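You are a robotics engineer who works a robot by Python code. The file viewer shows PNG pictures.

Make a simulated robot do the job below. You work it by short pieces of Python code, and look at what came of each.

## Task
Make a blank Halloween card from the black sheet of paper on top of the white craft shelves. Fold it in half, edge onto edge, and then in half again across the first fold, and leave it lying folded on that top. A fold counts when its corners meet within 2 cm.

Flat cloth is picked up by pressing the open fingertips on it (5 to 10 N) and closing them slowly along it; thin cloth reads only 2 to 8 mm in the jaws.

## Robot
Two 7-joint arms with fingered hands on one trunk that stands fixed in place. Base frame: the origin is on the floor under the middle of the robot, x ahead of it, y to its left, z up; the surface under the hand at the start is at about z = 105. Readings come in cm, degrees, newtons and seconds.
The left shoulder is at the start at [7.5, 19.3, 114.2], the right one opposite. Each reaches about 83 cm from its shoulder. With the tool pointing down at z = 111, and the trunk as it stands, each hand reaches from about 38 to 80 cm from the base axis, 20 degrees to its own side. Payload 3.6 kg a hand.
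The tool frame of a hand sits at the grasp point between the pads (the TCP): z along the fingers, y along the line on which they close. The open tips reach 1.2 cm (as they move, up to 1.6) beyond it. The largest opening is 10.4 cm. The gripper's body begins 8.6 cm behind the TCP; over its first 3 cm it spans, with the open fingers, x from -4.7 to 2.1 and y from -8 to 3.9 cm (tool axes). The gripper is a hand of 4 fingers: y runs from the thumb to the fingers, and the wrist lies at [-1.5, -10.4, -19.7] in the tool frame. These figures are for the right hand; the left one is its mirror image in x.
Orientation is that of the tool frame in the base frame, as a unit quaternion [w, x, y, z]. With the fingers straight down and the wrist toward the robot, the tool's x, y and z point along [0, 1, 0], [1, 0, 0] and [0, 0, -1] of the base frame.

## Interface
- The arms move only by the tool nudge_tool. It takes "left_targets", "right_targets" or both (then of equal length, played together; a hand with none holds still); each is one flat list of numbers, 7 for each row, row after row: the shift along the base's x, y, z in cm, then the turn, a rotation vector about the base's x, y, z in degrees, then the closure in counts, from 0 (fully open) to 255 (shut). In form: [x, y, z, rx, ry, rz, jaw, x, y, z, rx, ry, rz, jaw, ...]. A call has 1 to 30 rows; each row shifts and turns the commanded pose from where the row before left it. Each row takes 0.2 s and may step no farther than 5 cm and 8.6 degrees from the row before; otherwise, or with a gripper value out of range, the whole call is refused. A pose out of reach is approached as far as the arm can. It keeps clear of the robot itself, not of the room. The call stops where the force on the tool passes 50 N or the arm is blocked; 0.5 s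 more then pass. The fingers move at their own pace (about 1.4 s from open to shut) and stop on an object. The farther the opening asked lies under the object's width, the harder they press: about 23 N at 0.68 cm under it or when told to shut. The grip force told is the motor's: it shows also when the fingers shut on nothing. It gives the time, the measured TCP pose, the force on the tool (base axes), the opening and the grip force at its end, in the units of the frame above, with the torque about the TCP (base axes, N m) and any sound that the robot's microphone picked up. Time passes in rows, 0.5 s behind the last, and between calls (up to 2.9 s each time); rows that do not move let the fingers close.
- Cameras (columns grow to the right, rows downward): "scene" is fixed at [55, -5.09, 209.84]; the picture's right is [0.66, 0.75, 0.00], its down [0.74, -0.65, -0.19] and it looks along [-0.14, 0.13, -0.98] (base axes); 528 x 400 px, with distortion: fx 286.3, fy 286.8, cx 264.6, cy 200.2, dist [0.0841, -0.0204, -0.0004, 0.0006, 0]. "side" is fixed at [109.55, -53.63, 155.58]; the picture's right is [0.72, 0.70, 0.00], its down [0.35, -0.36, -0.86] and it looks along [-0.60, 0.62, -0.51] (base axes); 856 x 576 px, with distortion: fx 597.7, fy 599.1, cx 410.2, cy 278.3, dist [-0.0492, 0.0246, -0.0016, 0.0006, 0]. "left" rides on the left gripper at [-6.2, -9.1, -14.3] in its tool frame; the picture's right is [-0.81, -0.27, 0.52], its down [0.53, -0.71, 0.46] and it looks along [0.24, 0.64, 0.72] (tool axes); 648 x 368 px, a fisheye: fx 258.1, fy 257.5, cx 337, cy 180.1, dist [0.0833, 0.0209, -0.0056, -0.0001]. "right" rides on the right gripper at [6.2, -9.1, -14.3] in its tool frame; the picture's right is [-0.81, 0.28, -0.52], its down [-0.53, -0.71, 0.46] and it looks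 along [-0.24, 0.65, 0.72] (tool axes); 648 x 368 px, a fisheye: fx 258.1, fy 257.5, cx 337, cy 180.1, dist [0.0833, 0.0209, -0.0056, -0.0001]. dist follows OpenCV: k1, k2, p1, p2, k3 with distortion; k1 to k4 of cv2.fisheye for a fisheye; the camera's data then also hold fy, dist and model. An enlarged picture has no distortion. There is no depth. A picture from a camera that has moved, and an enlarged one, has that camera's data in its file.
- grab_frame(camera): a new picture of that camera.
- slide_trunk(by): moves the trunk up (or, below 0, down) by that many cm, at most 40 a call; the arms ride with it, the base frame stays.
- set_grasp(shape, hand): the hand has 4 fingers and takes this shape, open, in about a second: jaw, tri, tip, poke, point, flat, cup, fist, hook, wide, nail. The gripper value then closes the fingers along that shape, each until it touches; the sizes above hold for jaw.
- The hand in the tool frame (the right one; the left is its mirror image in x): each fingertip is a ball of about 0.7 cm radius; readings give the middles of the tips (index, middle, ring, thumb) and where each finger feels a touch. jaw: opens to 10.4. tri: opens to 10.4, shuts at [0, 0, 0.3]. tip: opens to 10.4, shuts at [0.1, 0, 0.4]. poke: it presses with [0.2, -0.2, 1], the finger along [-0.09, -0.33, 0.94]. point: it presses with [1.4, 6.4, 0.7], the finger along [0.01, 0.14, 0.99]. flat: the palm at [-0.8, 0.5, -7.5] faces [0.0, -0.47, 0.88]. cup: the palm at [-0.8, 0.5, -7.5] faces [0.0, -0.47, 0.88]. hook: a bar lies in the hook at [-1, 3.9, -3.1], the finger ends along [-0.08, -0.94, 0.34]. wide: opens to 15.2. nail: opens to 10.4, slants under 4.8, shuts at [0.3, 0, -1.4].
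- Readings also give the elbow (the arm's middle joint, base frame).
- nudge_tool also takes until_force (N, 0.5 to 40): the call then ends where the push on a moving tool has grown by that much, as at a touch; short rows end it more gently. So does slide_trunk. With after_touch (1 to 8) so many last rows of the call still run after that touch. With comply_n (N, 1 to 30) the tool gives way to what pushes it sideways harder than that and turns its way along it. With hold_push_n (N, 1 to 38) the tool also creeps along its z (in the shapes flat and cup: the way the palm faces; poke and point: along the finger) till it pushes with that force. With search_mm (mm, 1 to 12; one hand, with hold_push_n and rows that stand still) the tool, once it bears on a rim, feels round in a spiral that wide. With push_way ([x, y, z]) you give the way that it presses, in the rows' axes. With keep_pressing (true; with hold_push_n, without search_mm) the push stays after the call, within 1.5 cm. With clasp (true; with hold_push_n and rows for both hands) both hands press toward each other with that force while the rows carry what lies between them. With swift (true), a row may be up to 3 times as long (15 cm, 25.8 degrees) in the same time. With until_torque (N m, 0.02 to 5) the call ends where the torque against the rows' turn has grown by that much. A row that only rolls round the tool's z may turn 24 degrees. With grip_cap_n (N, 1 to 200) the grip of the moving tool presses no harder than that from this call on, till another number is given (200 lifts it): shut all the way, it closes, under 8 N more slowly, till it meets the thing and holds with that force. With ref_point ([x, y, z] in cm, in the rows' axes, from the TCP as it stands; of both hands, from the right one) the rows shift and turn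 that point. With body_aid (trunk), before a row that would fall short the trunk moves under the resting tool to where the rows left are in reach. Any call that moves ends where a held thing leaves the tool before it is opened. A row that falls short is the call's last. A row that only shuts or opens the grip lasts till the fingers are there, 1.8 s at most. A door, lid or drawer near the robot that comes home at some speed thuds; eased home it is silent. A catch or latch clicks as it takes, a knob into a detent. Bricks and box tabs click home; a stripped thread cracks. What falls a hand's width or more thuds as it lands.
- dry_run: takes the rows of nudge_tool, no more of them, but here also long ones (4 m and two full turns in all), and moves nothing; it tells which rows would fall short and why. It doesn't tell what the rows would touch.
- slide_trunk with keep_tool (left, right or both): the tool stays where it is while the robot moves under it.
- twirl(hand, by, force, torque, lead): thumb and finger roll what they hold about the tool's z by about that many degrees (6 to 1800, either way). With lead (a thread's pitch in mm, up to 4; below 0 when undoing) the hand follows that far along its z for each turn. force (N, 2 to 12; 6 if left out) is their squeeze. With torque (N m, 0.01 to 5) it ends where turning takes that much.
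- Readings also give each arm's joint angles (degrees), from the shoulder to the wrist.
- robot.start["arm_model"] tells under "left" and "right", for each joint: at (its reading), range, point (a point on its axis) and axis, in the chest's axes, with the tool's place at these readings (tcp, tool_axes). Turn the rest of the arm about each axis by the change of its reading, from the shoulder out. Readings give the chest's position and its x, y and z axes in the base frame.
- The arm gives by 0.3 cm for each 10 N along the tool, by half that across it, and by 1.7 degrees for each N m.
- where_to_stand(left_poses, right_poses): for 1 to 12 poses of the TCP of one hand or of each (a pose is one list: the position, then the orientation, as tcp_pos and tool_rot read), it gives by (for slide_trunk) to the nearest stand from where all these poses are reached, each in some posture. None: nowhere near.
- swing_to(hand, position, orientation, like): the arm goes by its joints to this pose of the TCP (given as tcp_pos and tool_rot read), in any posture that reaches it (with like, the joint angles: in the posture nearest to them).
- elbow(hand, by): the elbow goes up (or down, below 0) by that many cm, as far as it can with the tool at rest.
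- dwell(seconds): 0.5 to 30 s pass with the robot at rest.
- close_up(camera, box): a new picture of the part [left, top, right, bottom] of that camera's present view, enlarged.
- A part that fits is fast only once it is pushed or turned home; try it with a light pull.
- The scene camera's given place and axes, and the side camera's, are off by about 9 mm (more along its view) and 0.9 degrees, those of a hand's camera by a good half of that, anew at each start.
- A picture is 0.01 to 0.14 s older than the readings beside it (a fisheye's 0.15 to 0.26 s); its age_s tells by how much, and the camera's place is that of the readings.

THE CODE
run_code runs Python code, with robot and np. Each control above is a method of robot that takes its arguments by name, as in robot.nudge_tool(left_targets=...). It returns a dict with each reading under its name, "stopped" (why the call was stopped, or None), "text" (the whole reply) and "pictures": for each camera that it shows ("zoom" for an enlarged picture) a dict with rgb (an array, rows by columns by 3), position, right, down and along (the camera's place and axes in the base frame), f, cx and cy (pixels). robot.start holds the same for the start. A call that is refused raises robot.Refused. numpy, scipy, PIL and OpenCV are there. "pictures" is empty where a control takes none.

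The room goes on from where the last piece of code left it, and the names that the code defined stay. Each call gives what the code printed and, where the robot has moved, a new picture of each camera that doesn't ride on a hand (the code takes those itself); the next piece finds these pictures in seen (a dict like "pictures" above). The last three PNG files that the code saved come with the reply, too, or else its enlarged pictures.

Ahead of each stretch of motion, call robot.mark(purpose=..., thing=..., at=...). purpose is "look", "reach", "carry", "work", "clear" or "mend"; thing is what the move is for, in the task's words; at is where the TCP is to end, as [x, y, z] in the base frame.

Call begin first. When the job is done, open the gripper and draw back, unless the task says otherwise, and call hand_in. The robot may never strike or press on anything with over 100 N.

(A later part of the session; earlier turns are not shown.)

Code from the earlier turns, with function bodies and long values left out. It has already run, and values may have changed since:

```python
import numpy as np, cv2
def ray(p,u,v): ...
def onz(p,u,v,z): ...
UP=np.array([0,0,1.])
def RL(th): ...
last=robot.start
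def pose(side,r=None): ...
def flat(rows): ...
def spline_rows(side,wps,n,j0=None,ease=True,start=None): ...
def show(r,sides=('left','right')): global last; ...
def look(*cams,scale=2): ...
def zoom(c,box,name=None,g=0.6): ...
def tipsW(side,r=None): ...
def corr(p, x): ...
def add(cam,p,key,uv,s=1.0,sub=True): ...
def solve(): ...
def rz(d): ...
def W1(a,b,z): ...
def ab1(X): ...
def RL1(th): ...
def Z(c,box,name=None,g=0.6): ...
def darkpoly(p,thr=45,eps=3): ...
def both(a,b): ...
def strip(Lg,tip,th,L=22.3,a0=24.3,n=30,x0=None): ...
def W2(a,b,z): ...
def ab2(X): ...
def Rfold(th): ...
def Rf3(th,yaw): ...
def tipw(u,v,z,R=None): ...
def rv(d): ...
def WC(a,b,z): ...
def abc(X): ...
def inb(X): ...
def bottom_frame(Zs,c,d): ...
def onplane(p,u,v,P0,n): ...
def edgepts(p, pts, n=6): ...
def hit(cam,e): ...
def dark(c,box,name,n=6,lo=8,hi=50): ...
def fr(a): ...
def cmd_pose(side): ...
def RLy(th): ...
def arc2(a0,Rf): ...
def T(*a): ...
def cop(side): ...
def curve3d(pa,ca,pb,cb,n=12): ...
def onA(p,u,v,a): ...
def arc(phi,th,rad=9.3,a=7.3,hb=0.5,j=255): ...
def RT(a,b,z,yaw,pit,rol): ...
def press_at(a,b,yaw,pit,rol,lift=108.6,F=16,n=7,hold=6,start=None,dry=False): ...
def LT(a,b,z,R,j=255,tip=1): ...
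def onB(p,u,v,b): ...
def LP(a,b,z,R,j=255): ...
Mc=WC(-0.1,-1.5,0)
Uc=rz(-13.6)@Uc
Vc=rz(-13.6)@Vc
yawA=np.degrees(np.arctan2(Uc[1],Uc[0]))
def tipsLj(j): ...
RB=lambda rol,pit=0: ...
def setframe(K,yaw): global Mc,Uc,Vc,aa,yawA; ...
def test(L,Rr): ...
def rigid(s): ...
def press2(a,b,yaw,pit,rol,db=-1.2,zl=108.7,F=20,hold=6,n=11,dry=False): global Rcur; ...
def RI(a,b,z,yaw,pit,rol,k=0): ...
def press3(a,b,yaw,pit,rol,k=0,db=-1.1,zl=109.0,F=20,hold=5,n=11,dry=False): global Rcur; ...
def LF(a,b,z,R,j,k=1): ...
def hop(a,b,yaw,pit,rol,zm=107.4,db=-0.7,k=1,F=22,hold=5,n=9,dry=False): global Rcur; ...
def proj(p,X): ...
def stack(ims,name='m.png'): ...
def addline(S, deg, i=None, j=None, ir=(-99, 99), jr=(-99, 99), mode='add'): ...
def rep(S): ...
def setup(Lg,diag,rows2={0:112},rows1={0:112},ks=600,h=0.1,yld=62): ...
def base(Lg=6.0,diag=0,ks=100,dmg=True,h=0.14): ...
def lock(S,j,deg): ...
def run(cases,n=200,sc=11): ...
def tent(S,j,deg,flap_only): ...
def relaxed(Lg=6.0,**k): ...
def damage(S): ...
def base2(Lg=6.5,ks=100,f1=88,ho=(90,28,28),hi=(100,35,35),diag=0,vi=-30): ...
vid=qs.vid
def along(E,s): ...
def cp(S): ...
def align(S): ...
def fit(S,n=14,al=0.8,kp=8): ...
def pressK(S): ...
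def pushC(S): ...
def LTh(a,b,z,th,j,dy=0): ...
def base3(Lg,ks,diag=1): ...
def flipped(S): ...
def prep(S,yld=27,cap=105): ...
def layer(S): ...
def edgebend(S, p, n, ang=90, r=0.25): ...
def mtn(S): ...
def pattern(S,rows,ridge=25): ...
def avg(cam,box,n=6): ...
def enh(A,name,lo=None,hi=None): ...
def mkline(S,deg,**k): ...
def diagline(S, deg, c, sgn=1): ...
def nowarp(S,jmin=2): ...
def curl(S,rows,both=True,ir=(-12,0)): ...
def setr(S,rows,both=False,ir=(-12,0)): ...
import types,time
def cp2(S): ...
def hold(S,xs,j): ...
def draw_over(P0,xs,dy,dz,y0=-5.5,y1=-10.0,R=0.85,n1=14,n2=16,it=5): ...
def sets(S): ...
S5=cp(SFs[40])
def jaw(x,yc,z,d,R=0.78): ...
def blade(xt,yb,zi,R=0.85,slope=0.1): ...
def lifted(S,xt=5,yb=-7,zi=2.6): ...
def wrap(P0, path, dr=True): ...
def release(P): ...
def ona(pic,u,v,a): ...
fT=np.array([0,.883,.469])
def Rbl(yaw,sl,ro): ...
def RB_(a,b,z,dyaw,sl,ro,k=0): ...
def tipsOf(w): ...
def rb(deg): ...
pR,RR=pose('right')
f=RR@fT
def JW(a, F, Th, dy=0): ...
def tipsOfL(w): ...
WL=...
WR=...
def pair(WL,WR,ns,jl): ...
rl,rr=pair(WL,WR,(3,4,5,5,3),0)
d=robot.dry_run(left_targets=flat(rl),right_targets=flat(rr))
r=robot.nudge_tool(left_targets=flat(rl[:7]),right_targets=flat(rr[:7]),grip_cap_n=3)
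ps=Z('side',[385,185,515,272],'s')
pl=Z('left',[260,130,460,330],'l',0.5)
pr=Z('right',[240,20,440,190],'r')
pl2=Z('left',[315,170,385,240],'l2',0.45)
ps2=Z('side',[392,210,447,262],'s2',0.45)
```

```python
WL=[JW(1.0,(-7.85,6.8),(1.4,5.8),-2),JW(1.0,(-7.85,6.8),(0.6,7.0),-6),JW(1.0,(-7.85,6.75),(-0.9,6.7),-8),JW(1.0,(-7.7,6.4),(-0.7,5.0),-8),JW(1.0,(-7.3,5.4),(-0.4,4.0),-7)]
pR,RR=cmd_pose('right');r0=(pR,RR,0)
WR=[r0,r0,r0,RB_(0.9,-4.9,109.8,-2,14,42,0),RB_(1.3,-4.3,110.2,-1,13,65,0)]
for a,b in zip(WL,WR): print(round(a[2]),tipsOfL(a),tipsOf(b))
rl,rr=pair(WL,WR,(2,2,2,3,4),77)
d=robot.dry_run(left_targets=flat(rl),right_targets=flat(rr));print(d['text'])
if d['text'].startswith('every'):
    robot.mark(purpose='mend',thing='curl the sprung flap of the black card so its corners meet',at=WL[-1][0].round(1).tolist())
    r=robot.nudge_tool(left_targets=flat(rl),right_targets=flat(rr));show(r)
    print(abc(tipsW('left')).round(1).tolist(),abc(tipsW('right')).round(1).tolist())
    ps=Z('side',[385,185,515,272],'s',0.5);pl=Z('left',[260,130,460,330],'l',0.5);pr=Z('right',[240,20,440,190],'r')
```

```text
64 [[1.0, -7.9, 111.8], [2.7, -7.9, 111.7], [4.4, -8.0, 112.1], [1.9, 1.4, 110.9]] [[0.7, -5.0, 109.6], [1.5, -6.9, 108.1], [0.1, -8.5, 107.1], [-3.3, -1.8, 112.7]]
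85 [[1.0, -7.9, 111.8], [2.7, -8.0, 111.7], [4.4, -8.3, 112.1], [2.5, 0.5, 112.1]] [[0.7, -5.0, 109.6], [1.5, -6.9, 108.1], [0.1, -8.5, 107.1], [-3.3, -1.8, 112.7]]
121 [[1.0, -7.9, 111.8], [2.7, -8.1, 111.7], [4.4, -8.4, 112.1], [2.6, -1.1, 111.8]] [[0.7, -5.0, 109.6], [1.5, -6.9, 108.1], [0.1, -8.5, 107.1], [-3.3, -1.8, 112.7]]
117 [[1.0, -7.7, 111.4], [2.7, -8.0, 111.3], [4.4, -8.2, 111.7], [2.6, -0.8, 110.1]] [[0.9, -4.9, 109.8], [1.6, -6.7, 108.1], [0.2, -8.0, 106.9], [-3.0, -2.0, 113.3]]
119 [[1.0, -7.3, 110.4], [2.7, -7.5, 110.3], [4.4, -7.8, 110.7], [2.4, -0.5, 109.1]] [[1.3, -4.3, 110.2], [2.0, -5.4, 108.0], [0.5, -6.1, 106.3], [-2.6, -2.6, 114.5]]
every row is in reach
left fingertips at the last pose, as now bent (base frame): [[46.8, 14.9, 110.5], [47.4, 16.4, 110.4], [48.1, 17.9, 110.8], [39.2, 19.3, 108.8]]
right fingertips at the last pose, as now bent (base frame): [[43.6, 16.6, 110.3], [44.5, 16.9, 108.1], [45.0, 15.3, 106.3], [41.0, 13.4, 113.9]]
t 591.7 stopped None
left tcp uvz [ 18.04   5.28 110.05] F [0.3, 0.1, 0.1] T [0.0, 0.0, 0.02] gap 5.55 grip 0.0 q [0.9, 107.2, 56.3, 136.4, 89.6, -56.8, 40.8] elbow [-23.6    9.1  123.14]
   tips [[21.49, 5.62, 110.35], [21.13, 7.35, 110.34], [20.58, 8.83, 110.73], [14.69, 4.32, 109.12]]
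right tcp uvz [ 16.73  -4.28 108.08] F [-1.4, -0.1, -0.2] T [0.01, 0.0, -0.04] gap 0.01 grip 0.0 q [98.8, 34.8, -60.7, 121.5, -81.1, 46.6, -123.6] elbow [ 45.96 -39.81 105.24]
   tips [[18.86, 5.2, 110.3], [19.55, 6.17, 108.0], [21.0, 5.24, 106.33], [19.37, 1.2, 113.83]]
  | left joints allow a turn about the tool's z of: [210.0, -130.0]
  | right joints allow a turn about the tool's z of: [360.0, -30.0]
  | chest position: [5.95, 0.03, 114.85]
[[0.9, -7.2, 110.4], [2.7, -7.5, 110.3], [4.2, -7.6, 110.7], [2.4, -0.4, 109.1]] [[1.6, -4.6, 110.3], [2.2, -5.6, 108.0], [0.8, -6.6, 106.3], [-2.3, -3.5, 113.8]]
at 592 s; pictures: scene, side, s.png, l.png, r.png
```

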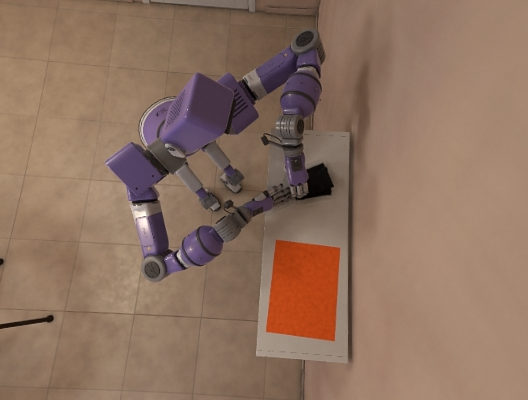

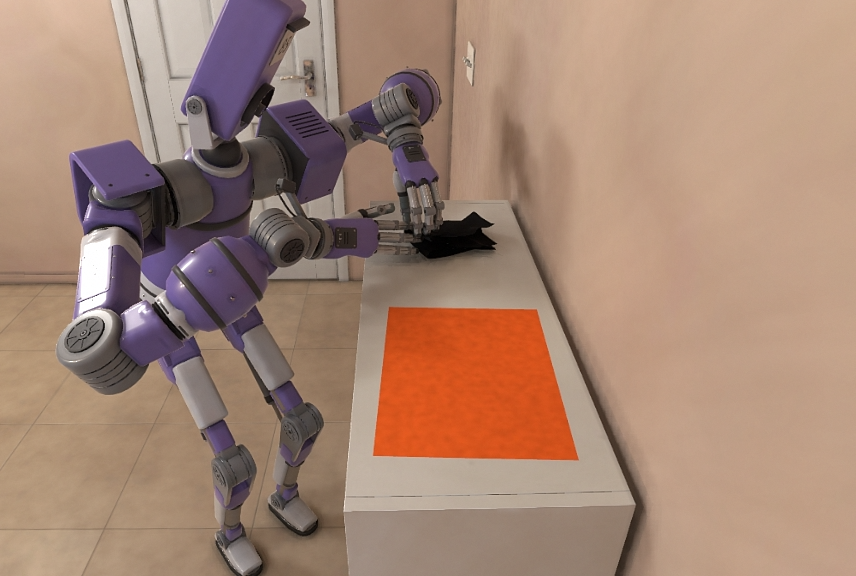

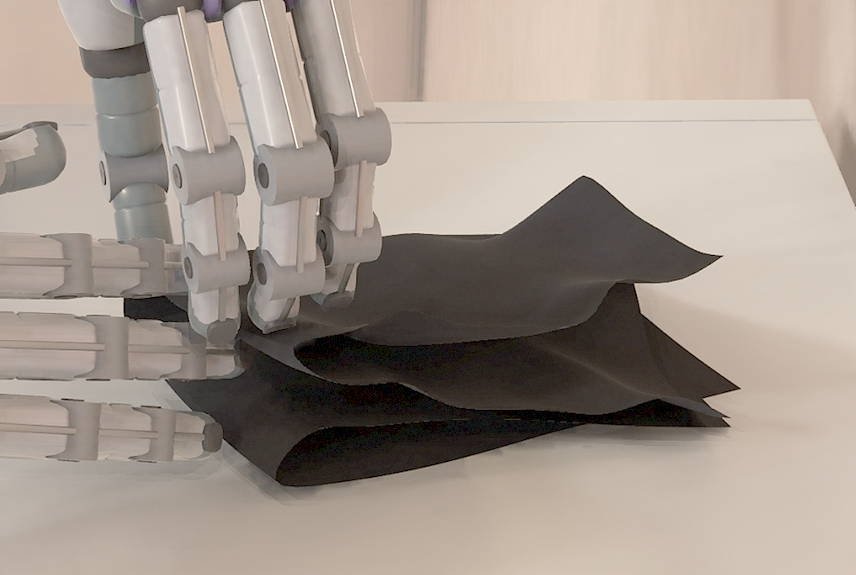

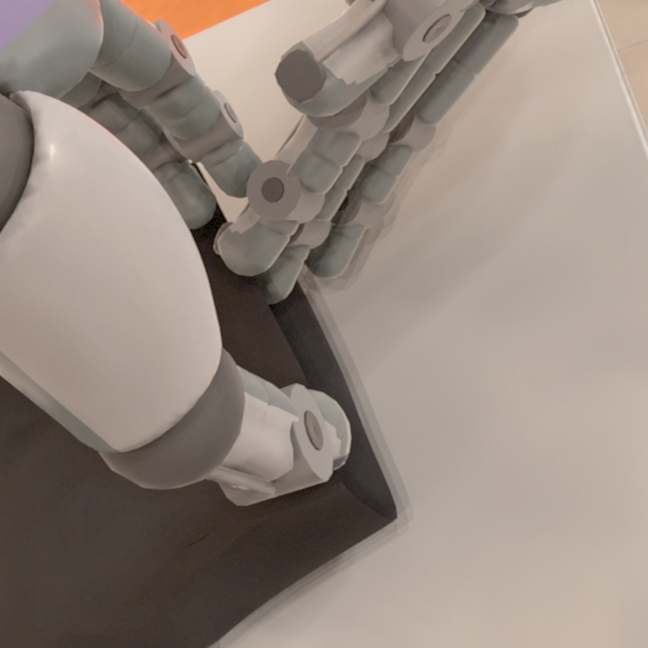

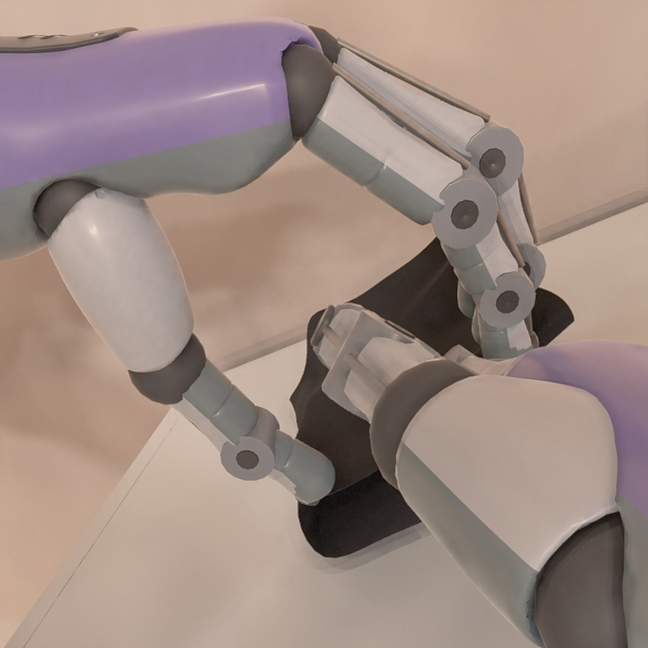

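```python
print('K',T((pl,398,517),(pr,325,557)))
print('M1',T((ps,276,477),(pl,298,281)))
print('M2',T((ps,293,351),(pl,195,165)))
print('C',T((ps,723,257),(pr,575,321)),'ridge',T((ps,585,176),(pr,437,238)))
print('Ho',[abc(onz(pr,314,314,z)).round(1).tolist() for z in (105.4,106,106.6)])
print('hinge L',[abc(onz(pl,u,v,105.9)).round(1).tolist() for u,v in ((398,517),(300,575),(215,645))])
def onb(pic,u,v,b):
    o,d=ray(pic,u,v);t=(b-(o-Mc)@Vc)/(d@Vc);return abc(o+t*d).round(1).tolist()
for b in (-9.5,-10.2):
    print('outer edge',[onb(ps,u,v,b) for u,v in ((293,351),(330,335),(365,335),(420,344),(490,343),(570,326))])
    print('inner edge',[onb(ps,u,v,b) for u,v in ((335,383),(400,383),(470,410),(590,414))])
    print('A edge',[onb(ps,u,v,b) for u,v in ((276,477),(320,430),(440,421),(580,423))])
for nm,uv in dict(D=(741,388),B=(731,417),A=(731,427)).items():
    print(nm,[abc(onz(ps,*uv,z)).round(1).tolist() for z in (105.1,105.5)])
```

```text
K ([2.2, 0.7, 105.9], [0.13, 0.13])
M1 ([2.3, -7.7, 105.0], [0.24, 0.24])
M2 ([2.1, -9.4, 109.8], [0.03, 0.03])
C ([12.4, -11.8, 107.8], [3.41, 3.41]) ridge ([11.4, -8.2, 111.5], [0.84, 0.84])
Ho [[27.9, -2.6, 105.4], [26.0, -2.6, 106.0], [24.1, -2.6, 106.6]]
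hinge L [[2.1, 0.8, 105.9], [4.9, 0.7, 105.9], [7.5, 1.0, 105.9]]
outer edge [[2.0, -9.5, 109.8], [3.1, -9.5, 110.1], [4.1, -9.5, 109.8], [5.8, -9.5, 109.2], [8.0, -9.5, 108.7], [10.5, -9.5, 108.7]]
inner edge [[3.2, -9.5, 108.6], [5.2, -9.5, 108.2], [7.5, -9.5, 106.8], [11.4, -9.5, 105.8]]
A edge [[1.5, -9.5, 106.2], [2.8, -9.5, 107.3], [6.5, -9.5, 106.7], [11.0, -9.5, 105.6]]
outer edge [[1.6, -10.2, 110.2], [2.7, -10.2, 110.5], [3.7, -10.2, 110.2], [5.4, -10.2, 109.6], [7.6, -10.2, 109.1], [10.1, -10.2, 109.1]]
inner edge [[2.9, -10.2, 109.0], [4.8, -10.2, 108.6], [7.0, -10.2, 107.3], [10.9, -10.2, 106.2]]
A edge [[1.1, -10.2, 106.6], [2.4, -10.2, 107.7], [6.1, -10.2, 107.1], [10.6, -10.2, 106.0]]
D [[16.8, -8.9, 105.1], [16.3, -9.6, 105.5]]
B [[15.6, -10.3, 105.1], [15.1, -10.9, 105.5]]
A [[15.2, -10.8, 105.1], [14.8, -11.4, 105.5]]
at 592 s; pictures: none, as the robot has not moved
```

```python
setframe(WC(2.1,0.75,0),71.0)
print(abc(tipsW('right')).round(2).tolist(),abc(tipsW('left')).round(2).tolist())
def solo(side,W_,ns,j0,start=None):
    rows=[];s=start or cmd_pose(side)
    for a,n in zip(W_,ns):
        rows+=spline_rows(side,[a],n,j0=j0,ease=False,start=s);s,j0=a[:2],a[2]
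    return rows
WL=[JW(-0.4,(-8.6,6.3),(-0.6,4.9),-4),JW(0.6,(-11.3,6.1),(0.2,4.8),0),JW(0.7,(-11.5,3.8),(0.35,4.6),0),JW(0.7,(-10.8,3.7),(1.1,3.8),0),JW(0.7,(-10.6,3.7),(0.85,1.7),0),JW(0.7,(-10.2,4.0),(0.8,1.7),0),JW(0.7,(-9.4,6.0),(0.8,1.8),0),JW(0.7,(-8.6,7.2),(0.8,2.0),0)]
for a in WL: print(round(a[2]),tipsOfL(a))
rl=solo('left',WL,(2,3,3,2,2,1,3,2),119)
d=robot.dry_run(left_targets=flat(rl));print(d['text'])
```

```text
[[-0.6, -5.35, 110.3], [0.01, -6.38, 108.0], [-1.43, -7.34, 106.33], [-4.47, -4.22, 113.83]] [[-1.27, -7.94, 110.35], [0.45, -8.3, 110.34], [2.03, -8.39, 110.73], [0.27, -1.19, 109.12]]
93 [[-0.4, -8.6, 111.3], [1.3, -8.7, 111.2], [3.0, -8.9, 111.6], [0.8, -0.6, 110.0]]
8 [[0.6, -11.3, 111.1], [2.3, -11.3, 111.0], [4.0, -11.4, 111.4], [1.2, 0.2, 109.9]]
1 [[0.7, -11.5, 108.8], [2.4, -11.5, 108.7], [4.1, -11.6, 109.1], [1.3, 0.3, 109.7]]
0 [[0.7, -10.8, 108.7], [2.4, -10.8, 108.6], [4.1, -10.9, 109.0], [1.3, 1.1, 108.9]]
7 [[0.7, -10.6, 108.7], [2.4, -10.6, 108.6], [4.1, -10.6, 109.0], [1.3, 0.9, 106.8]]
16 [[0.7, -10.2, 109.0], [2.4, -10.2, 108.9], [4.1, -10.2, 109.3], [1.3, 0.8, 106.8]]
21 [[0.7, -9.4, 111.0], [2.4, -9.4, 110.9], [4.1, -9.4, 111.3], [1.3, 0.8, 106.9]]
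28 [[0.7, -8.6, 112.2], [2.4, -8.6, 112.1], [4.1, -8.5, 112.5], [1.3, 0.8, 107.1]]
left hand would fall short: row 16, 17, 18 (row 16: joint 4 at its end (1 is at the shoulder); short by 0.4 cm and 4.0 degrees; the last pose is in reach with the trunk moved by -10.0 cm; with body_aid the robot looks for a place from which the rows are in reach)
left fingertips at the last pose, as now bent (base frame): [[45.6, 17.4, 111.3], [46.1, 19.0, 111.3], [46.5, 20.6, 111.6], [39.9, 20.0, 107.9]]
at 592 s; pictures: scene, side
```

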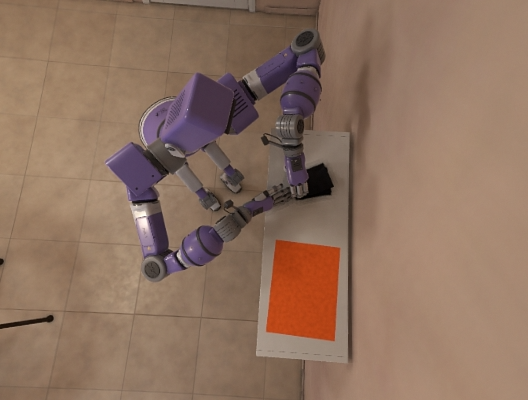

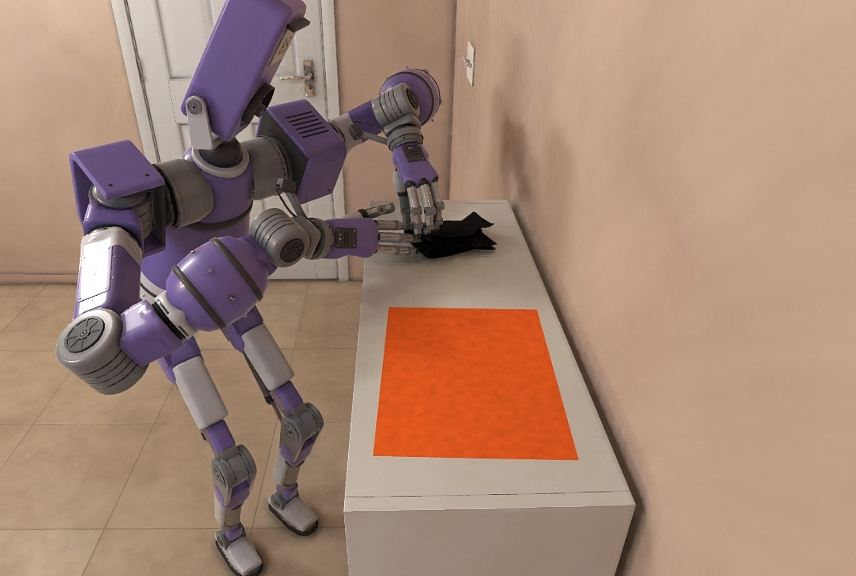

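```python
WL=[JW(-0.5,(-8.6,6.3),(-0.6,4.9),-7),JW(0.5,(-11.2,6.1),(0.3,4.9),-7),JW(0.6,(-11.45,4.2),(0.45,4.7),-7)]
W2_=[JW(0.6,(-10.7,3.7),(1.2,3.8),-7),JW(0.6,(-10.6,3.7),(0.9,1.9),-7),JW(0.6,(-10.2,4.0),(0.85,1.9),-7),JW(0.6,(-9.4,6.0),(0.85,2.0),-7),JW(0.6,(-8.8,7.0),(0.85,2.3),-7)]
rl=solo('left',WL+W2_,(2,3,3,2,2,1,3,2),119)
d=robot.dry_run(left_targets=flat(rl));print(d['text'])
robot.mark(purpose='mend',thing='free edge of the flap of the black card',at=WL[-1][0].round(1).tolist())
r=robot.nudge_tool(left_targets=flat(rl[:8]));show(r,('left',))
print(abc(tipsW('left')).round(1).tolist(),abc(tipsW('right')).round(1).tolist())
ps=Z('side',[385,185,515,272],'s',0.5);pl=Z('left',[260,130,460,330],'l',0.5);pr=Z('right',[240,20,440,190],'r')
```

```text
every row is in reach
left fingertips at the last pose, as now bent (base frame): [[45.7, 17.5, 111.2], [46.5, 19.0, 111.1], [47.0, 20.5, 111.5], [40.2, 20.8, 108.1]]
t 593.8 stopped None
left tcp uvz [ 18.11   7.72 109.73] F [0.8, -0.1, 0.3] T [0.05, -0.01, -0.02] gap 10.36 grip 0.1 q [-1.5, 116.3, 55.4, 123.4, 103.1, -62.8, 30.5] elbow [-20.32   9.2  126.55]
   tips [[23.81, 8.77, 109.1], [23.42, 10.42, 109.14], [23.06, 11.97, 109.46], [12.42, 6.03, 109.79]]
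  | left joints allow a turn about the tool's z of: [140.0, -100.0]
  | chest position: [5.93, 0.03, 114.85]
[[0.7, -11.3, 109.1], [2.3, -11.6, 109.1], [3.9, -11.9, 109.5], [2.7, 0.2, 109.8]] [[-0.6, -5.4, 110.3], [-0.0, -6.4, 108.0], [-1.4, -7.4, 106.3], [-4.5, -4.2, 113.8]]
at 594 s; pictures: scene, side, s.png, l.png, r.png
```

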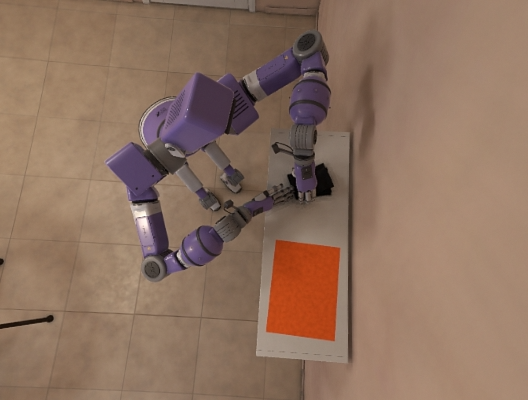

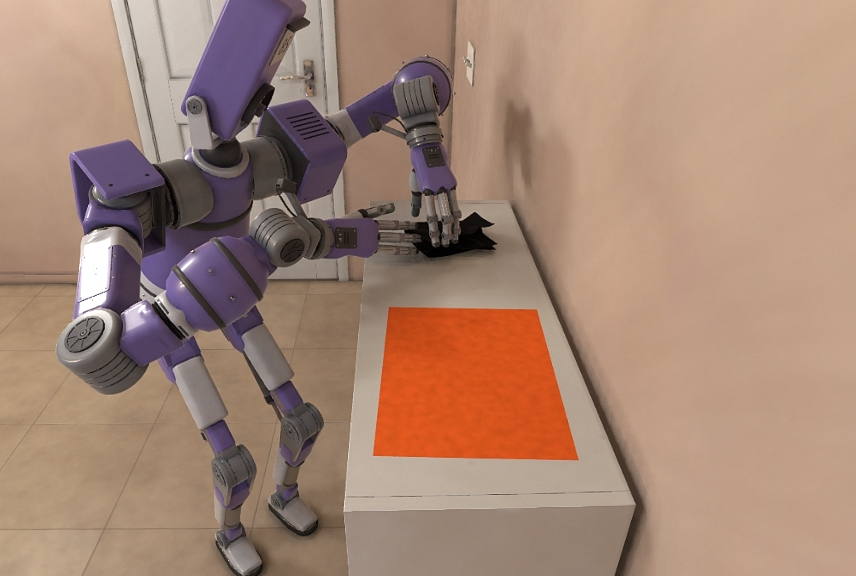

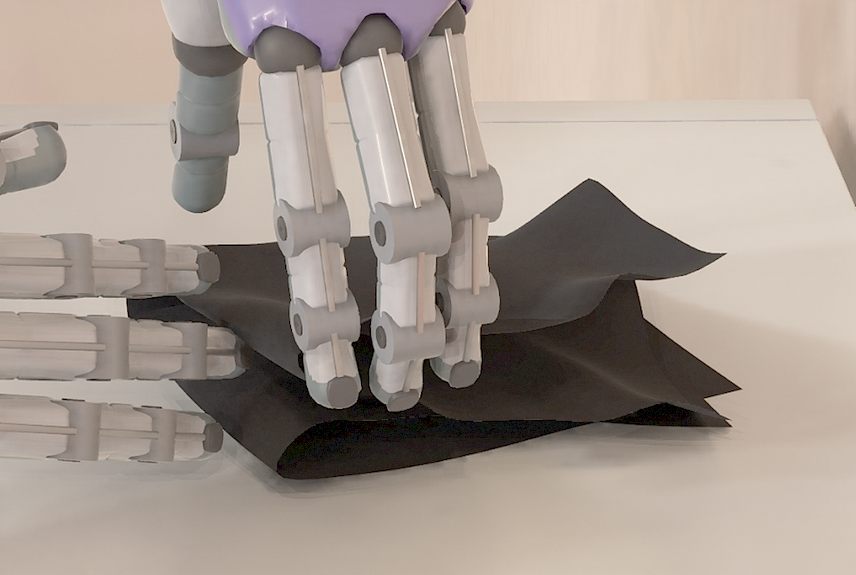

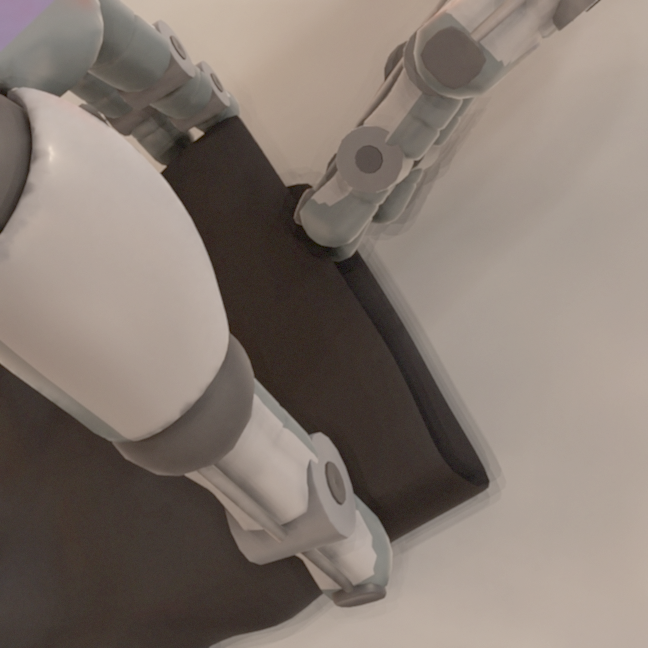

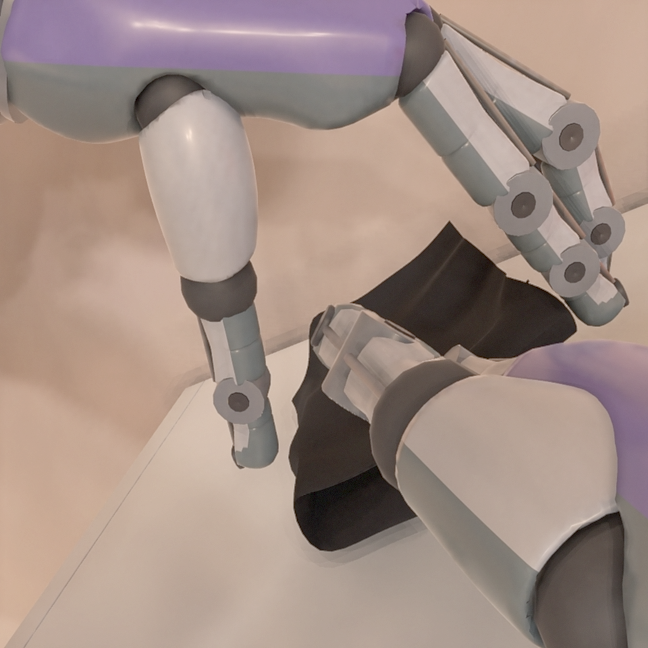

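```python
def strut(S,jt,dend,lift=2.0,zt=None):
    P=cp2(prep(S));P.kp=P.kc*0.05;P.ye=-99;ims=[]
    ve=[vid(0,9),vid(-2,9)];vt=vid(-2,jt);vm=vid(0,6)
    X0=P.X.copy();pt=X0[vt].copy()
    for f in np.linspace(0.2,1,6):
        P.pins={vt:tuple(pt),vm:(np.nan,np.nan,X0[vm,2]+1.3*f)};P.it(4,mx=0.3)
    X1=P.X.copy();d0=pt[1]-X1[ve[0],1];n=int((d0-dend)/0.2)
    for k in range(1,n+1):
        dy=(d0-dend)*k/n;g=min(1,dy/1.5)
        P.pins={vt:tuple(pt),ve[0]:(np.nan,X1[ve[0],1]+dy,X1[ve[0],2]-g*1.0)}
        if dy<1.5: P.pins[vm]=(np.nan,np.nan,X1[vm,2]+lift*np.sqrt(g)*0.7)
        P.it(3,mx=0.3)
    P.it(10,mx=0.2);return P
t=time.time();ims=[]
for jt in (0,1,2):
    P=strut(S5,jt,3.0);print('thumb row',jt,time.time()-t);sets(P);ims.append(P.draw(sc=11,sz=(300,180)));globals()['PS%d'%jt]=P
    F=release(P);ims.append(F.draw(sc=11,sz=(300,180)))
stack(ims)
```

```text
thumb row 0 6.499025583267212
  row 2 [0, 1, 0, 0, 0, -1, -2, -4, -5, -6, -7, -7]  base [-8, -5, -5, -11]
  row 3 [0, 0, 0, 0, 0, -1, -1, -1, 56, 55, 52, 50]  base [3, 3, 0, -3]
  row 4 [0, 0, 0, 0, 0, -1, -1, -2, -2, -2, -2, -2]  base [0, 0, 0, 0]
  row 5 [0, 0, 0, 0, 0, 0, 0, -3, -4, -4, -3, -1]  base [0, 0, 0, 0]
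  row 6 [0, 0, 0, 0, 0, 0, 0, 0, 0, 0, 0, 1]  base [-1, 0, 0, 0]
  row 7 [0, 0, 0, 0, 0, 0, 0, 0, 0, 0, 0, 1]  base [-3, 0, 0, 0]
  row 8 [0, 0, 0, 0, 0, 0, 0, 0, 0, 0, 0, 1]  base [-4, 0, 0, 0]
({'A': [-1.0, -15.7, 0.1], 'B': [-2.5, -16.3, 0.9], 'C': [-1.7, -15.7, 5.8], 'D': [-0.6, -15.7, -0.0], 'M1': [-7.5, -2.2, 0.4], 'M2': [-9.0, -3.0, 2.8], 'K': [1.0, 2.3, 1.6], 'Ho': [7.6, -11.4, 1.7], 'Hi': [7.5, -11.6, 1.7]}, {'AD': 0.4, 'BC': 5.0, 'AB': 1.8, 'CD': 5.9, 'BD': 2.2, 'AC': 5.7, 'MM': 2.9, 'top': np.float64(5.8)})
thumb row 1 14.160504341125488
  row 2 [0, 1, 0, 0, 0, -1, -2, -4, -5, -6, -7, -7]  base [-8, -5, -5, -11]
  row 3 [0, 0, 0, 0, 0, -1, -1, -1, 56, 55, 52, 50]  base [3, 3, 0, -3]
  row 4 [0, 0, 0, 0, 0, -1, -1, -2, -2, -2, -2, -2]  base [0, 0, 0, 0]
  row 5 [0, 0, 0, 0, 0, 0, 0, -3, -4, -4, -3, -1]  base [0, 0, 0, 0]
  row 6 [0, 0, 0, 0, 0, 0, 0, 0, 0, 0, 0, 1]  base [-1, 0, 0, 0]
  row 7 [0, 0, 0, 0, 0, 0, 0, 0, 0, 0, 0, 1]  base [-3, 0, 0, 0]
  row 8 [0, 0, 0, 0, 0, 0, 0, 0, 0, 0, 0, 1]  base [-4, 0, 0, 0]
({'A': [0.6, -16.3, 0.1], 'B': [-0.9, -17.1, 0.9], 'C': [-0.2, -16.4, 5.8], 'D': [1.0, -16.3, -0.0], 'M1': [-6.5, -3.2, 0.4], 'M2': [-8.0, -4.0, 2.8], 'K': [1.8, 1.7, 1.6], 'Ho': [9.0, -11.7, 1.7], 'Hi': [8.8, -11.9, 1.7]}, {'AD': 0.4, 'BC': 5.0, 'AB': 1.9, 'CD': 5.9, 'BD': 2.2, 'AC': 5.8, 'MM': 2.9, 'top': np.float64(5.8)})
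thumb row 2 21.28862190246582
  row 2 [0, 1, 0, 0, 0, -1, -2, -4, -5, -6, -7, -7]  base [-8, -5, -5, -11]
  row 3 [0, 0, 0, 0, 0, -1, -1, -1, 56, 55, 52, 50]  base [3, 3, 0, -3]
  row 4 [0, 0, 0, 0, 0, -1, -1, -2, -2, -2, -2, -2]  base [0, 0, 0, 0]
  row 5 [0, 0, 0, 0, 0, 0, 0, -3, -4, -4, -3, -1]  base [0, 0, 0, 0]
  row 6 [0, 0, 0, 0, 0, 0, 0, 0, 0, 0, 0, 1]  base [-1, 0, 0, 0]
  row 7 [0, 0, 0, 0, 0, 0, 0, 0, 0, 0, 0, 1]  base [-3, 0, 0, 0]
  row 8 [0, 0, 0, 0, 0, 0, 0, 0, 0, 0, 0, 1]  base [-4, 0, 0, 0]
({'A': [2.7, -17.0, 0.1], 'B': [1.3, -17.8, 0.9], 'C': [1.9, -17.1, 5.8], 'D': [3.1, -17.0, -0.0], 'M1': [-5.3, -4.3, 0.4], 'M2': [-6.7, -5.3, 2.8], 'K': [2.6, 1.1, 1.6], 'Ho': [10.7, -11.8, 1.7], 'Hi': [10.6, -12.0, 1.7]}, {'AD': 0.4, 'BC': 5.0, 'AB': 1.8, 'CD': 5.9, 'BD': 2.2, 'AC': 5.8, 'MM': 3.0, 'top': np.float64(5.8)})
at 594 s; pictures: m.png
```

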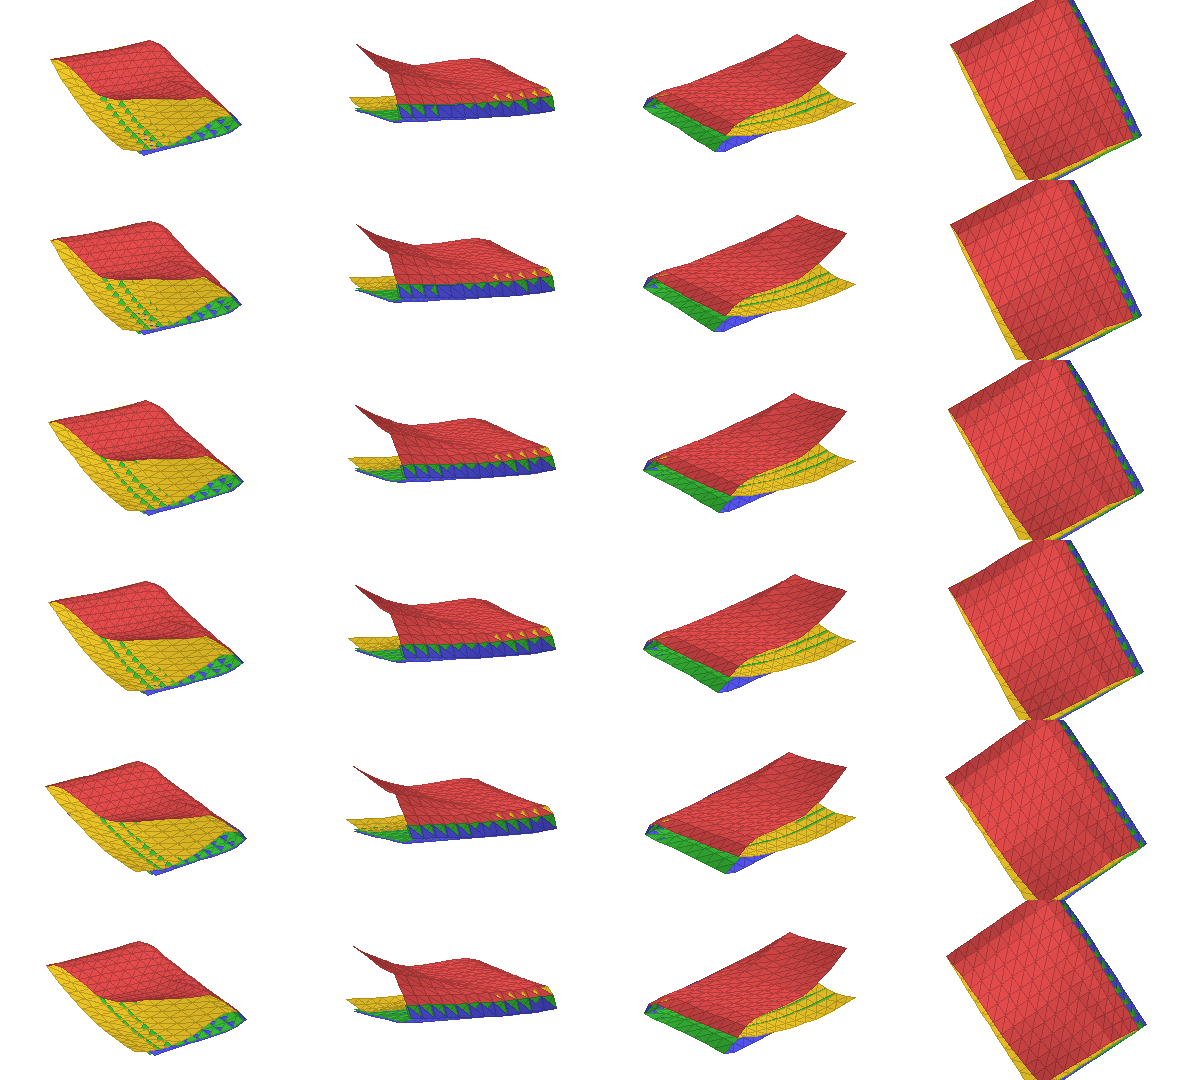

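```python
def strut(S,jt,dend,lift=2.0,mand=1.5):
    P=cp2(prep(S));P.kp=P.kc*0.05;P.ye=-99;ims=[]
    ve=[vid(0,9),vid(-2,9)];vt=vid(-2,jt);vm=vid(0,6)
    X0=P.X.copy();pt=X0[vt].copy()
    for f in np.linspace(0.2,1,6):
        P.pins={vt:tuple(pt),vm:(X0[vm,0],np.nan,X0[vm,2]+1.3*f)};P.it(4,mx=0.3)
    X1=P.X.copy();d0=pt[1]-X1[ve[0],1];n=int((d0-dend)/0.2)
    for k in range(1,n+1):
        dy=(d0-dend)*k/n;g=min(1,dy/1.5)
        P.pins={vt:tuple(pt),ve[0]:(X1[ve[0],0],X1[ve[0],1]+dy,X1[ve[0],2]-g*1.0),ve[1]:(np.nan,X1[ve[1],1]+dy,np.nan)}
        if dy<mand: P.pins[vm]=(np.nan,np.nan,X1[vm,2]+lift*np.sqrt(g)*0.7)
        P.it(3,mx=0.3)
    P.it(10,mx=0.2);return P
t=time.time();ims=[]
for jt in (0,1,2):
    P=strut(S5,jt,2.5);print('thumb row',jt,time.time()-t);sets(P);ims.append(P.draw(sc=11,sz=(300,180)));globals()['PS%d'%jt]=P
    F=release(P);ims.append(F.draw(sc=11,sz=(300,180)))
stack(ims)
```

```text
thumb row 0 7.030137777328491
  row 2 [0, 1, 0, 0, 0, -1, -2, -4, -5, -6, -7, -7]  base [-8, -5, -5, -11]
  row 3 [0, 0, 0, 0, 0, -1, -1, -1, 54, 55, 52, 50]  base [3, 3, 0, -3]
  row 4 [0, 0, 0, 0, 0, -1, -1, -2, -2, -2, -2, -2]  base [0, 0, 0, 0]
  row 5 [0, 0, 0, 0, 0, 0, 0, -3, -4, -4, -3, -1]  base [0, 0, 0, 0]
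  row 6 [-1, 0, 0, 0, 0, 0, 0, 0, 0, 0, 0, 1]  base [-1, 0, 0, 0]
  row 7 [0, 0, 0, 0, 0, 0, 0, 0, 0, 0, 0, 1]  base [-3, 0, 0, 0]
  row 8 [0, 0, 0, 0, 0, 0, 0, 0, 0, 0, 0, 1]  base [-4, 0, 0, 0]
({'A': [8.5, -13.3, 0.1], 'B': [7.5, -14.5, 0.9], 'C': [7.8, -13.7, 5.8], 'D': [8.9, -13.1, -0.0], 'M1': [-3.0, -3.7, 0.4], 'M2': [-4.1, -5.1, 2.7], 'K': [2.8, 3.8, 1.6], 'Ho': [14.5, -5.8, 1.7], 'Hi': [14.5, -6.1, 1.7]}, {'AD': 0.5, 'BC': 5.0, 'AB': 1.8, 'CD': 5.9, 'BD': 2.2, 'AC': 5.8, 'MM': 2.9, 'top': np.float64(5.8)})
thumb row 1 16.11571216583252
  row 2 [0, 1, 0, 0, 0, -1, -2, -4, -5, -6, -7, -7]  base [-8, -5, -5, -11]
  row 3 [0, 0, 0, 0, 0, -1, -1, -1, 52, 55, 52, 50]  base [3, 3, 0, -3]
  row 4 [0, 0, 0, 0, 0, -1, -1, -2, -2, -2, -2, -2]  base [0, 0, 0, 0]
  row 5 [0, 0, 0, 0, 0, 0, 0, -3, -4, -4, -3, -1]  base [0, 0, 0, 0]
  row 6 [0, 0, 0, 0, 0, 0, 0, 0, 0, 0, 0, 1]  base [-1, 0, 0, 0]
  row 7 [0, 0, 0, 0, 0, 0, 0, 0, 0, 0, 0, 1]  base [-3, 0, 0, 0]
  row 8 [0, 0, 0, 0, 0, 0, 0, 0, 0, 0, 0, 1]  base [-4, 0, 0, 0]
({'A': [9.4, -13.1, 0.1], 'B': [8.3, -14.4, 0.9], 'C': [8.6, -13.5, 5.7], 'D': [9.7, -13.0, -0.0], 'M1': [-2.4, -3.8, 0.4], 'M2': [-3.4, -5.2, 2.7], 'K': [3.3, 3.9, 1.6], 'Ho': [15.2, -5.5, 1.7], 'Hi': [15.2, -5.8, 1.7]}, {'AD': 0.3, 'BC': 4.9, 'AB': 1.9, 'CD': 5.8, 'BD': 2.2, 'AC': 5.7, 'MM': 2.9, 'top': np.float64(5.7)})
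thumb row 2 24.071829795837402
  row 2 [0, 1, 0, 0, 0, -1, -2, -4, -5, -6, -7, -7]  base [-8, -5, -5, -11]
  row 3 [0, 0, 0, 0, 0, -1, -1, -1, 53, 55, 52, 50]  base [3, 3, 0, -3]
  row 4 [0, 0, 0, 0, 0, -1, -1, -2, -2, -2, -2, -2]  base [0, 0, 0, 0]
  row 5 [0, 0, 0, 0, 0, 0, 0, -3, -4, -4, -3, -1]  base [0, 0, 0, 0]
  row 6 [0, 0, 0, 0, 0, 0, 0, 0, 0, 0, 0, 1]  base [-1, 0, 0, 0]
  row 7 [0, 0, 0, 0, 0, 0, 0, 0, 0, 0, 0, 1]  base [-3, 0, 0, 0]
  row 8 [0, 0, 0, 0, 0, 0, 0, 0, 0, 0, 0, 1]  base [-4, 0, 0, 0]
({'A': [9.9, -13.5, 0.1], 'B': [8.9, -14.8, 0.9], 'C': [9.2, -13.9, 5.8], 'D': [10.3, -13.4, -0.0], 'M1': [-1.9, -4.3, 0.4], 'M2': [-2.9, -5.7, 2.8], 'K': [3.7, 3.4, 1.6], 'Ho': [15.7, -5.9, 1.7], 'Hi': [15.7, -6.1, 1.7]}, {'AD': 0.4, 'BC': 5.0, 'AB': 1.8, 'CD': 5.9, 'BD': 2.2, 'AC': 5.8, 'MM': 3.0, 'top': np.float64(5.8)})
at 594 s; pictures: m.png
```

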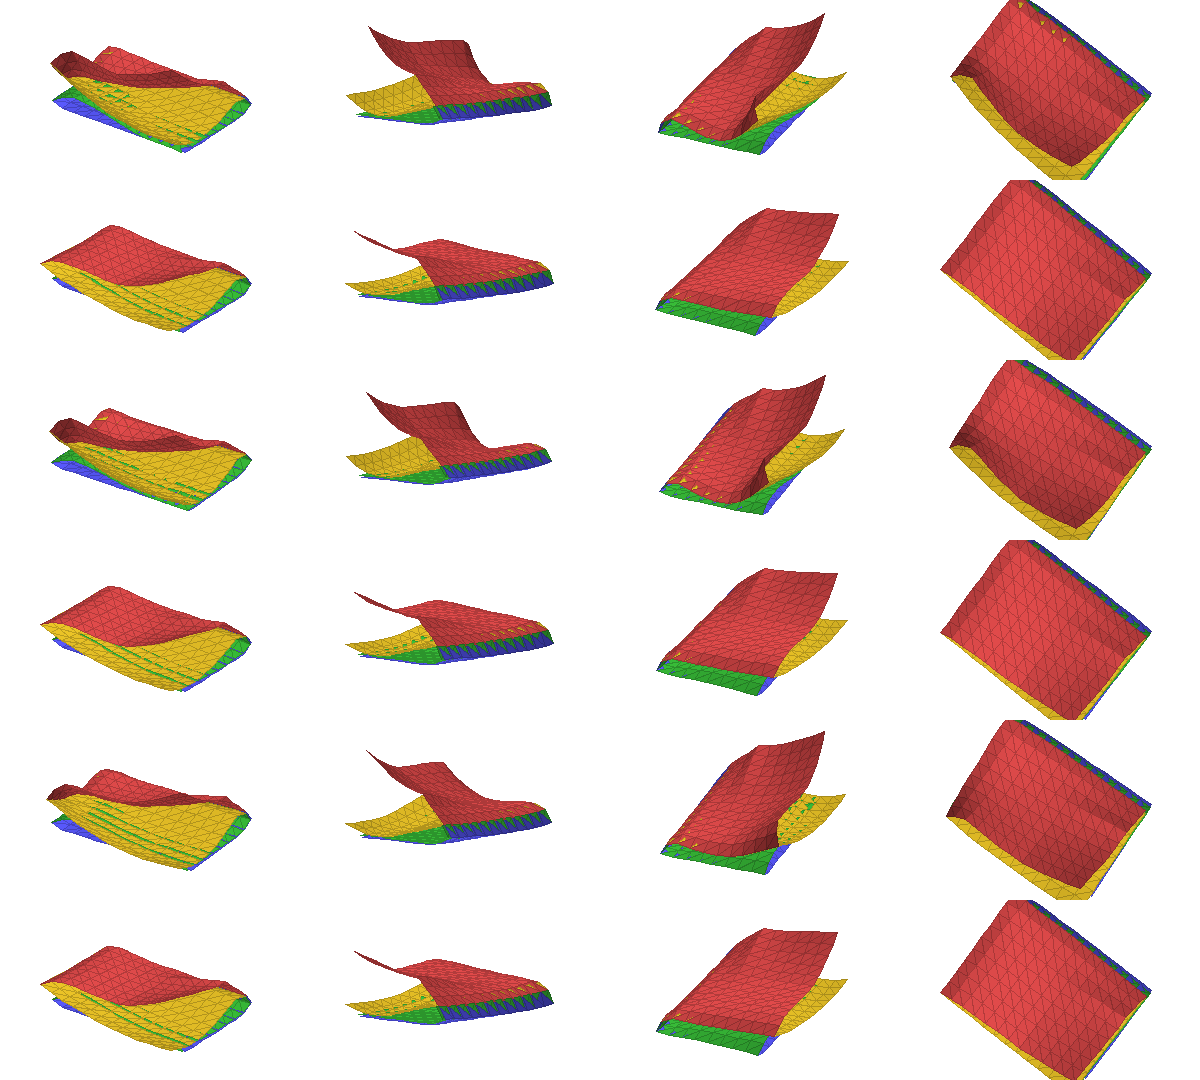

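```python
def JT(a,b,z,th,j,dy=-7):
    # left TCP at (b,z over the top), index tip at a
    R=rz(dy)@RLy(th);p=WC(0,b,105+z);t=abc(p+R@tipsLj(j)[0]);return (p+Uc*(a-t[0]),R,j)
WL=[JW(0.7,(-11.3,4.2),(-1.5,7.4),-7),JW(0.8,(-11.1,4.5),(-4.0,8.5),-7),JT(0.8,-7.9,7.1,122,140)]
pR,RR=cmd_pose('right');print(tipsOf((pR,RR,0)))
sh=lambda a,b,z:(pR+Uc*a+Vc*b+UP*z,RR,0)
WR=[sh(0.03,0.15,0.5),sh(0.08,0.65,1.9),sh(0.1,0.8,2.2)]
for a,b in zip(WL,WR): print(round(a[2]),tipsOfL(a),tipsOf(b))
rl,rr=pair(WL,WR,(4,4,3),1)
nx=solo('left',[JT(0.8,-7.5,7.0,122,238),JT(0.8,-6.0,8.4,122,238)],(4,3),140,start=WL[-1][:2])
d=robot.dry_run(left_targets=flat(rl+nx),right_targets=flat(rr+[[0]*7]*7));print(d['text'])
if d['text'].startswith('every'):
    robot.mark(purpose='mend',thing='margin of the flap of the black card',at=WL[-1][0].round(1).tolist())
    r=robot.nudge_tool(left_targets=flat(rl),right_targets=flat(rr));show(r)
    print(abc(tipsW('left')).round(1).tolist(),abc(tipsW('right')).round(1).tolist())
    ps=Z('side',[385,185,515,272],'s',0.5);pl=Z('left',[260,130,460,330],'l',0.5);pr=Z('right',[240,20,440,190],'r')
```

```text
[[-0.9, -5.0, 110.1], [-0.2, -6.1, 107.9], [-1.7, -6.8, 106.3], [-4.7, -3.2, 114.4]]
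39 [[0.7, -11.3, 109.2], [2.4, -11.5, 109.1], [4.1, -11.9, 109.5], [2.5, -1.7, 112.5]] [[-0.8, -4.9, 110.6], [-0.2, -6.0, 108.4], [-1.6, -6.6, 106.8], [-4.7, -3.1, 114.9]]
92 [[0.8, -11.1, 109.5], [2.5, -11.3, 109.4], [4.1, -11.7, 109.7], [2.3, -4.2, 113.6]] [[-0.8, -4.4, 112.0], [-0.1, -5.5, 109.8], [-1.6, -6.1, 108.2], [-4.6, -2.6, 116.3]]
140 [[0.8, -10.2, 110.2], [2.5, -10.4, 110.1], [4.1, -10.9, 110.4], [2.0, -5.1, 113.6]] [[-0.8, -4.2, 112.3], [-0.1, -5.3, 110.1], [-1.6, -6.0, 108.5], [-4.6, -2.4, 116.6]]
every row is in reach
left fingertips at the last pose, as now bent (base frame): [[48.9, 15.9, 110.1], [49.6, 17.4, 110.0], [50.6, 18.7, 110.3], [40.3, 20.7, 116.4]]
right fingertips at the last pose, as now bent (base frame): [[42.7, 17.0, 112.5], [43.9, 17.2, 110.2], [44.3, 15.6, 108.5], [40.3, 13.7, 116.1]]
t 596.5 stopped None
left tcp uvz [ 20.17   8.28 112.17] F [-0.2, -0.8, -0.2] T [0.03, -0.02, 0.02] gap 6.33 grip 0.2 q [-10.7, 142.3, 56.4, 91.3, 125.3, -85.7, 16.6] elbow [ -7.43   8.   132.73]
   tips [[24.58, 8.94, 108.97], [22.07, 10.06, 110.13], [21.85, 11.68, 110.51], [17.35, 7.54, 113.66]]
right tcp uvz [ 15.97  -4.56 110.39] F [-0.4, 1.2, 0.0] T [-0.03, 0.01, -0.02] gap 0.01 grip 0.1 q [101.6, 33.9, -59.6, 122.3, -81.1, 47.7, -119.6] elbow [ 46.41 -38.98 106.17]
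   tips [[18.11, 4.93, 112.6], [18.8, 5.9, 110.3], [20.26, 4.96, 108.63], [18.61, 0.94, 116.14]]
  | left joints allow a turn about the tool's z of: [70.0, -40.0]
  | right joints allow a turn about the tool's z of: [360.0, -40.0]
  | chest position: [5.94, 0.04, 114.85]
[[0.5, -12.1, 109.0], [2.6, -10.2, 110.1], [4.1, -10.7, 110.5], [2.2, -4.9, 113.7]] [[-0.6, -4.6, 112.6], [0.1, -5.6, 110.3], [-1.4, -6.5, 108.6], [-4.4, -3.4, 116.1]]
at 597 s; pictures: scene, side, s.png, l.png, r.png
```

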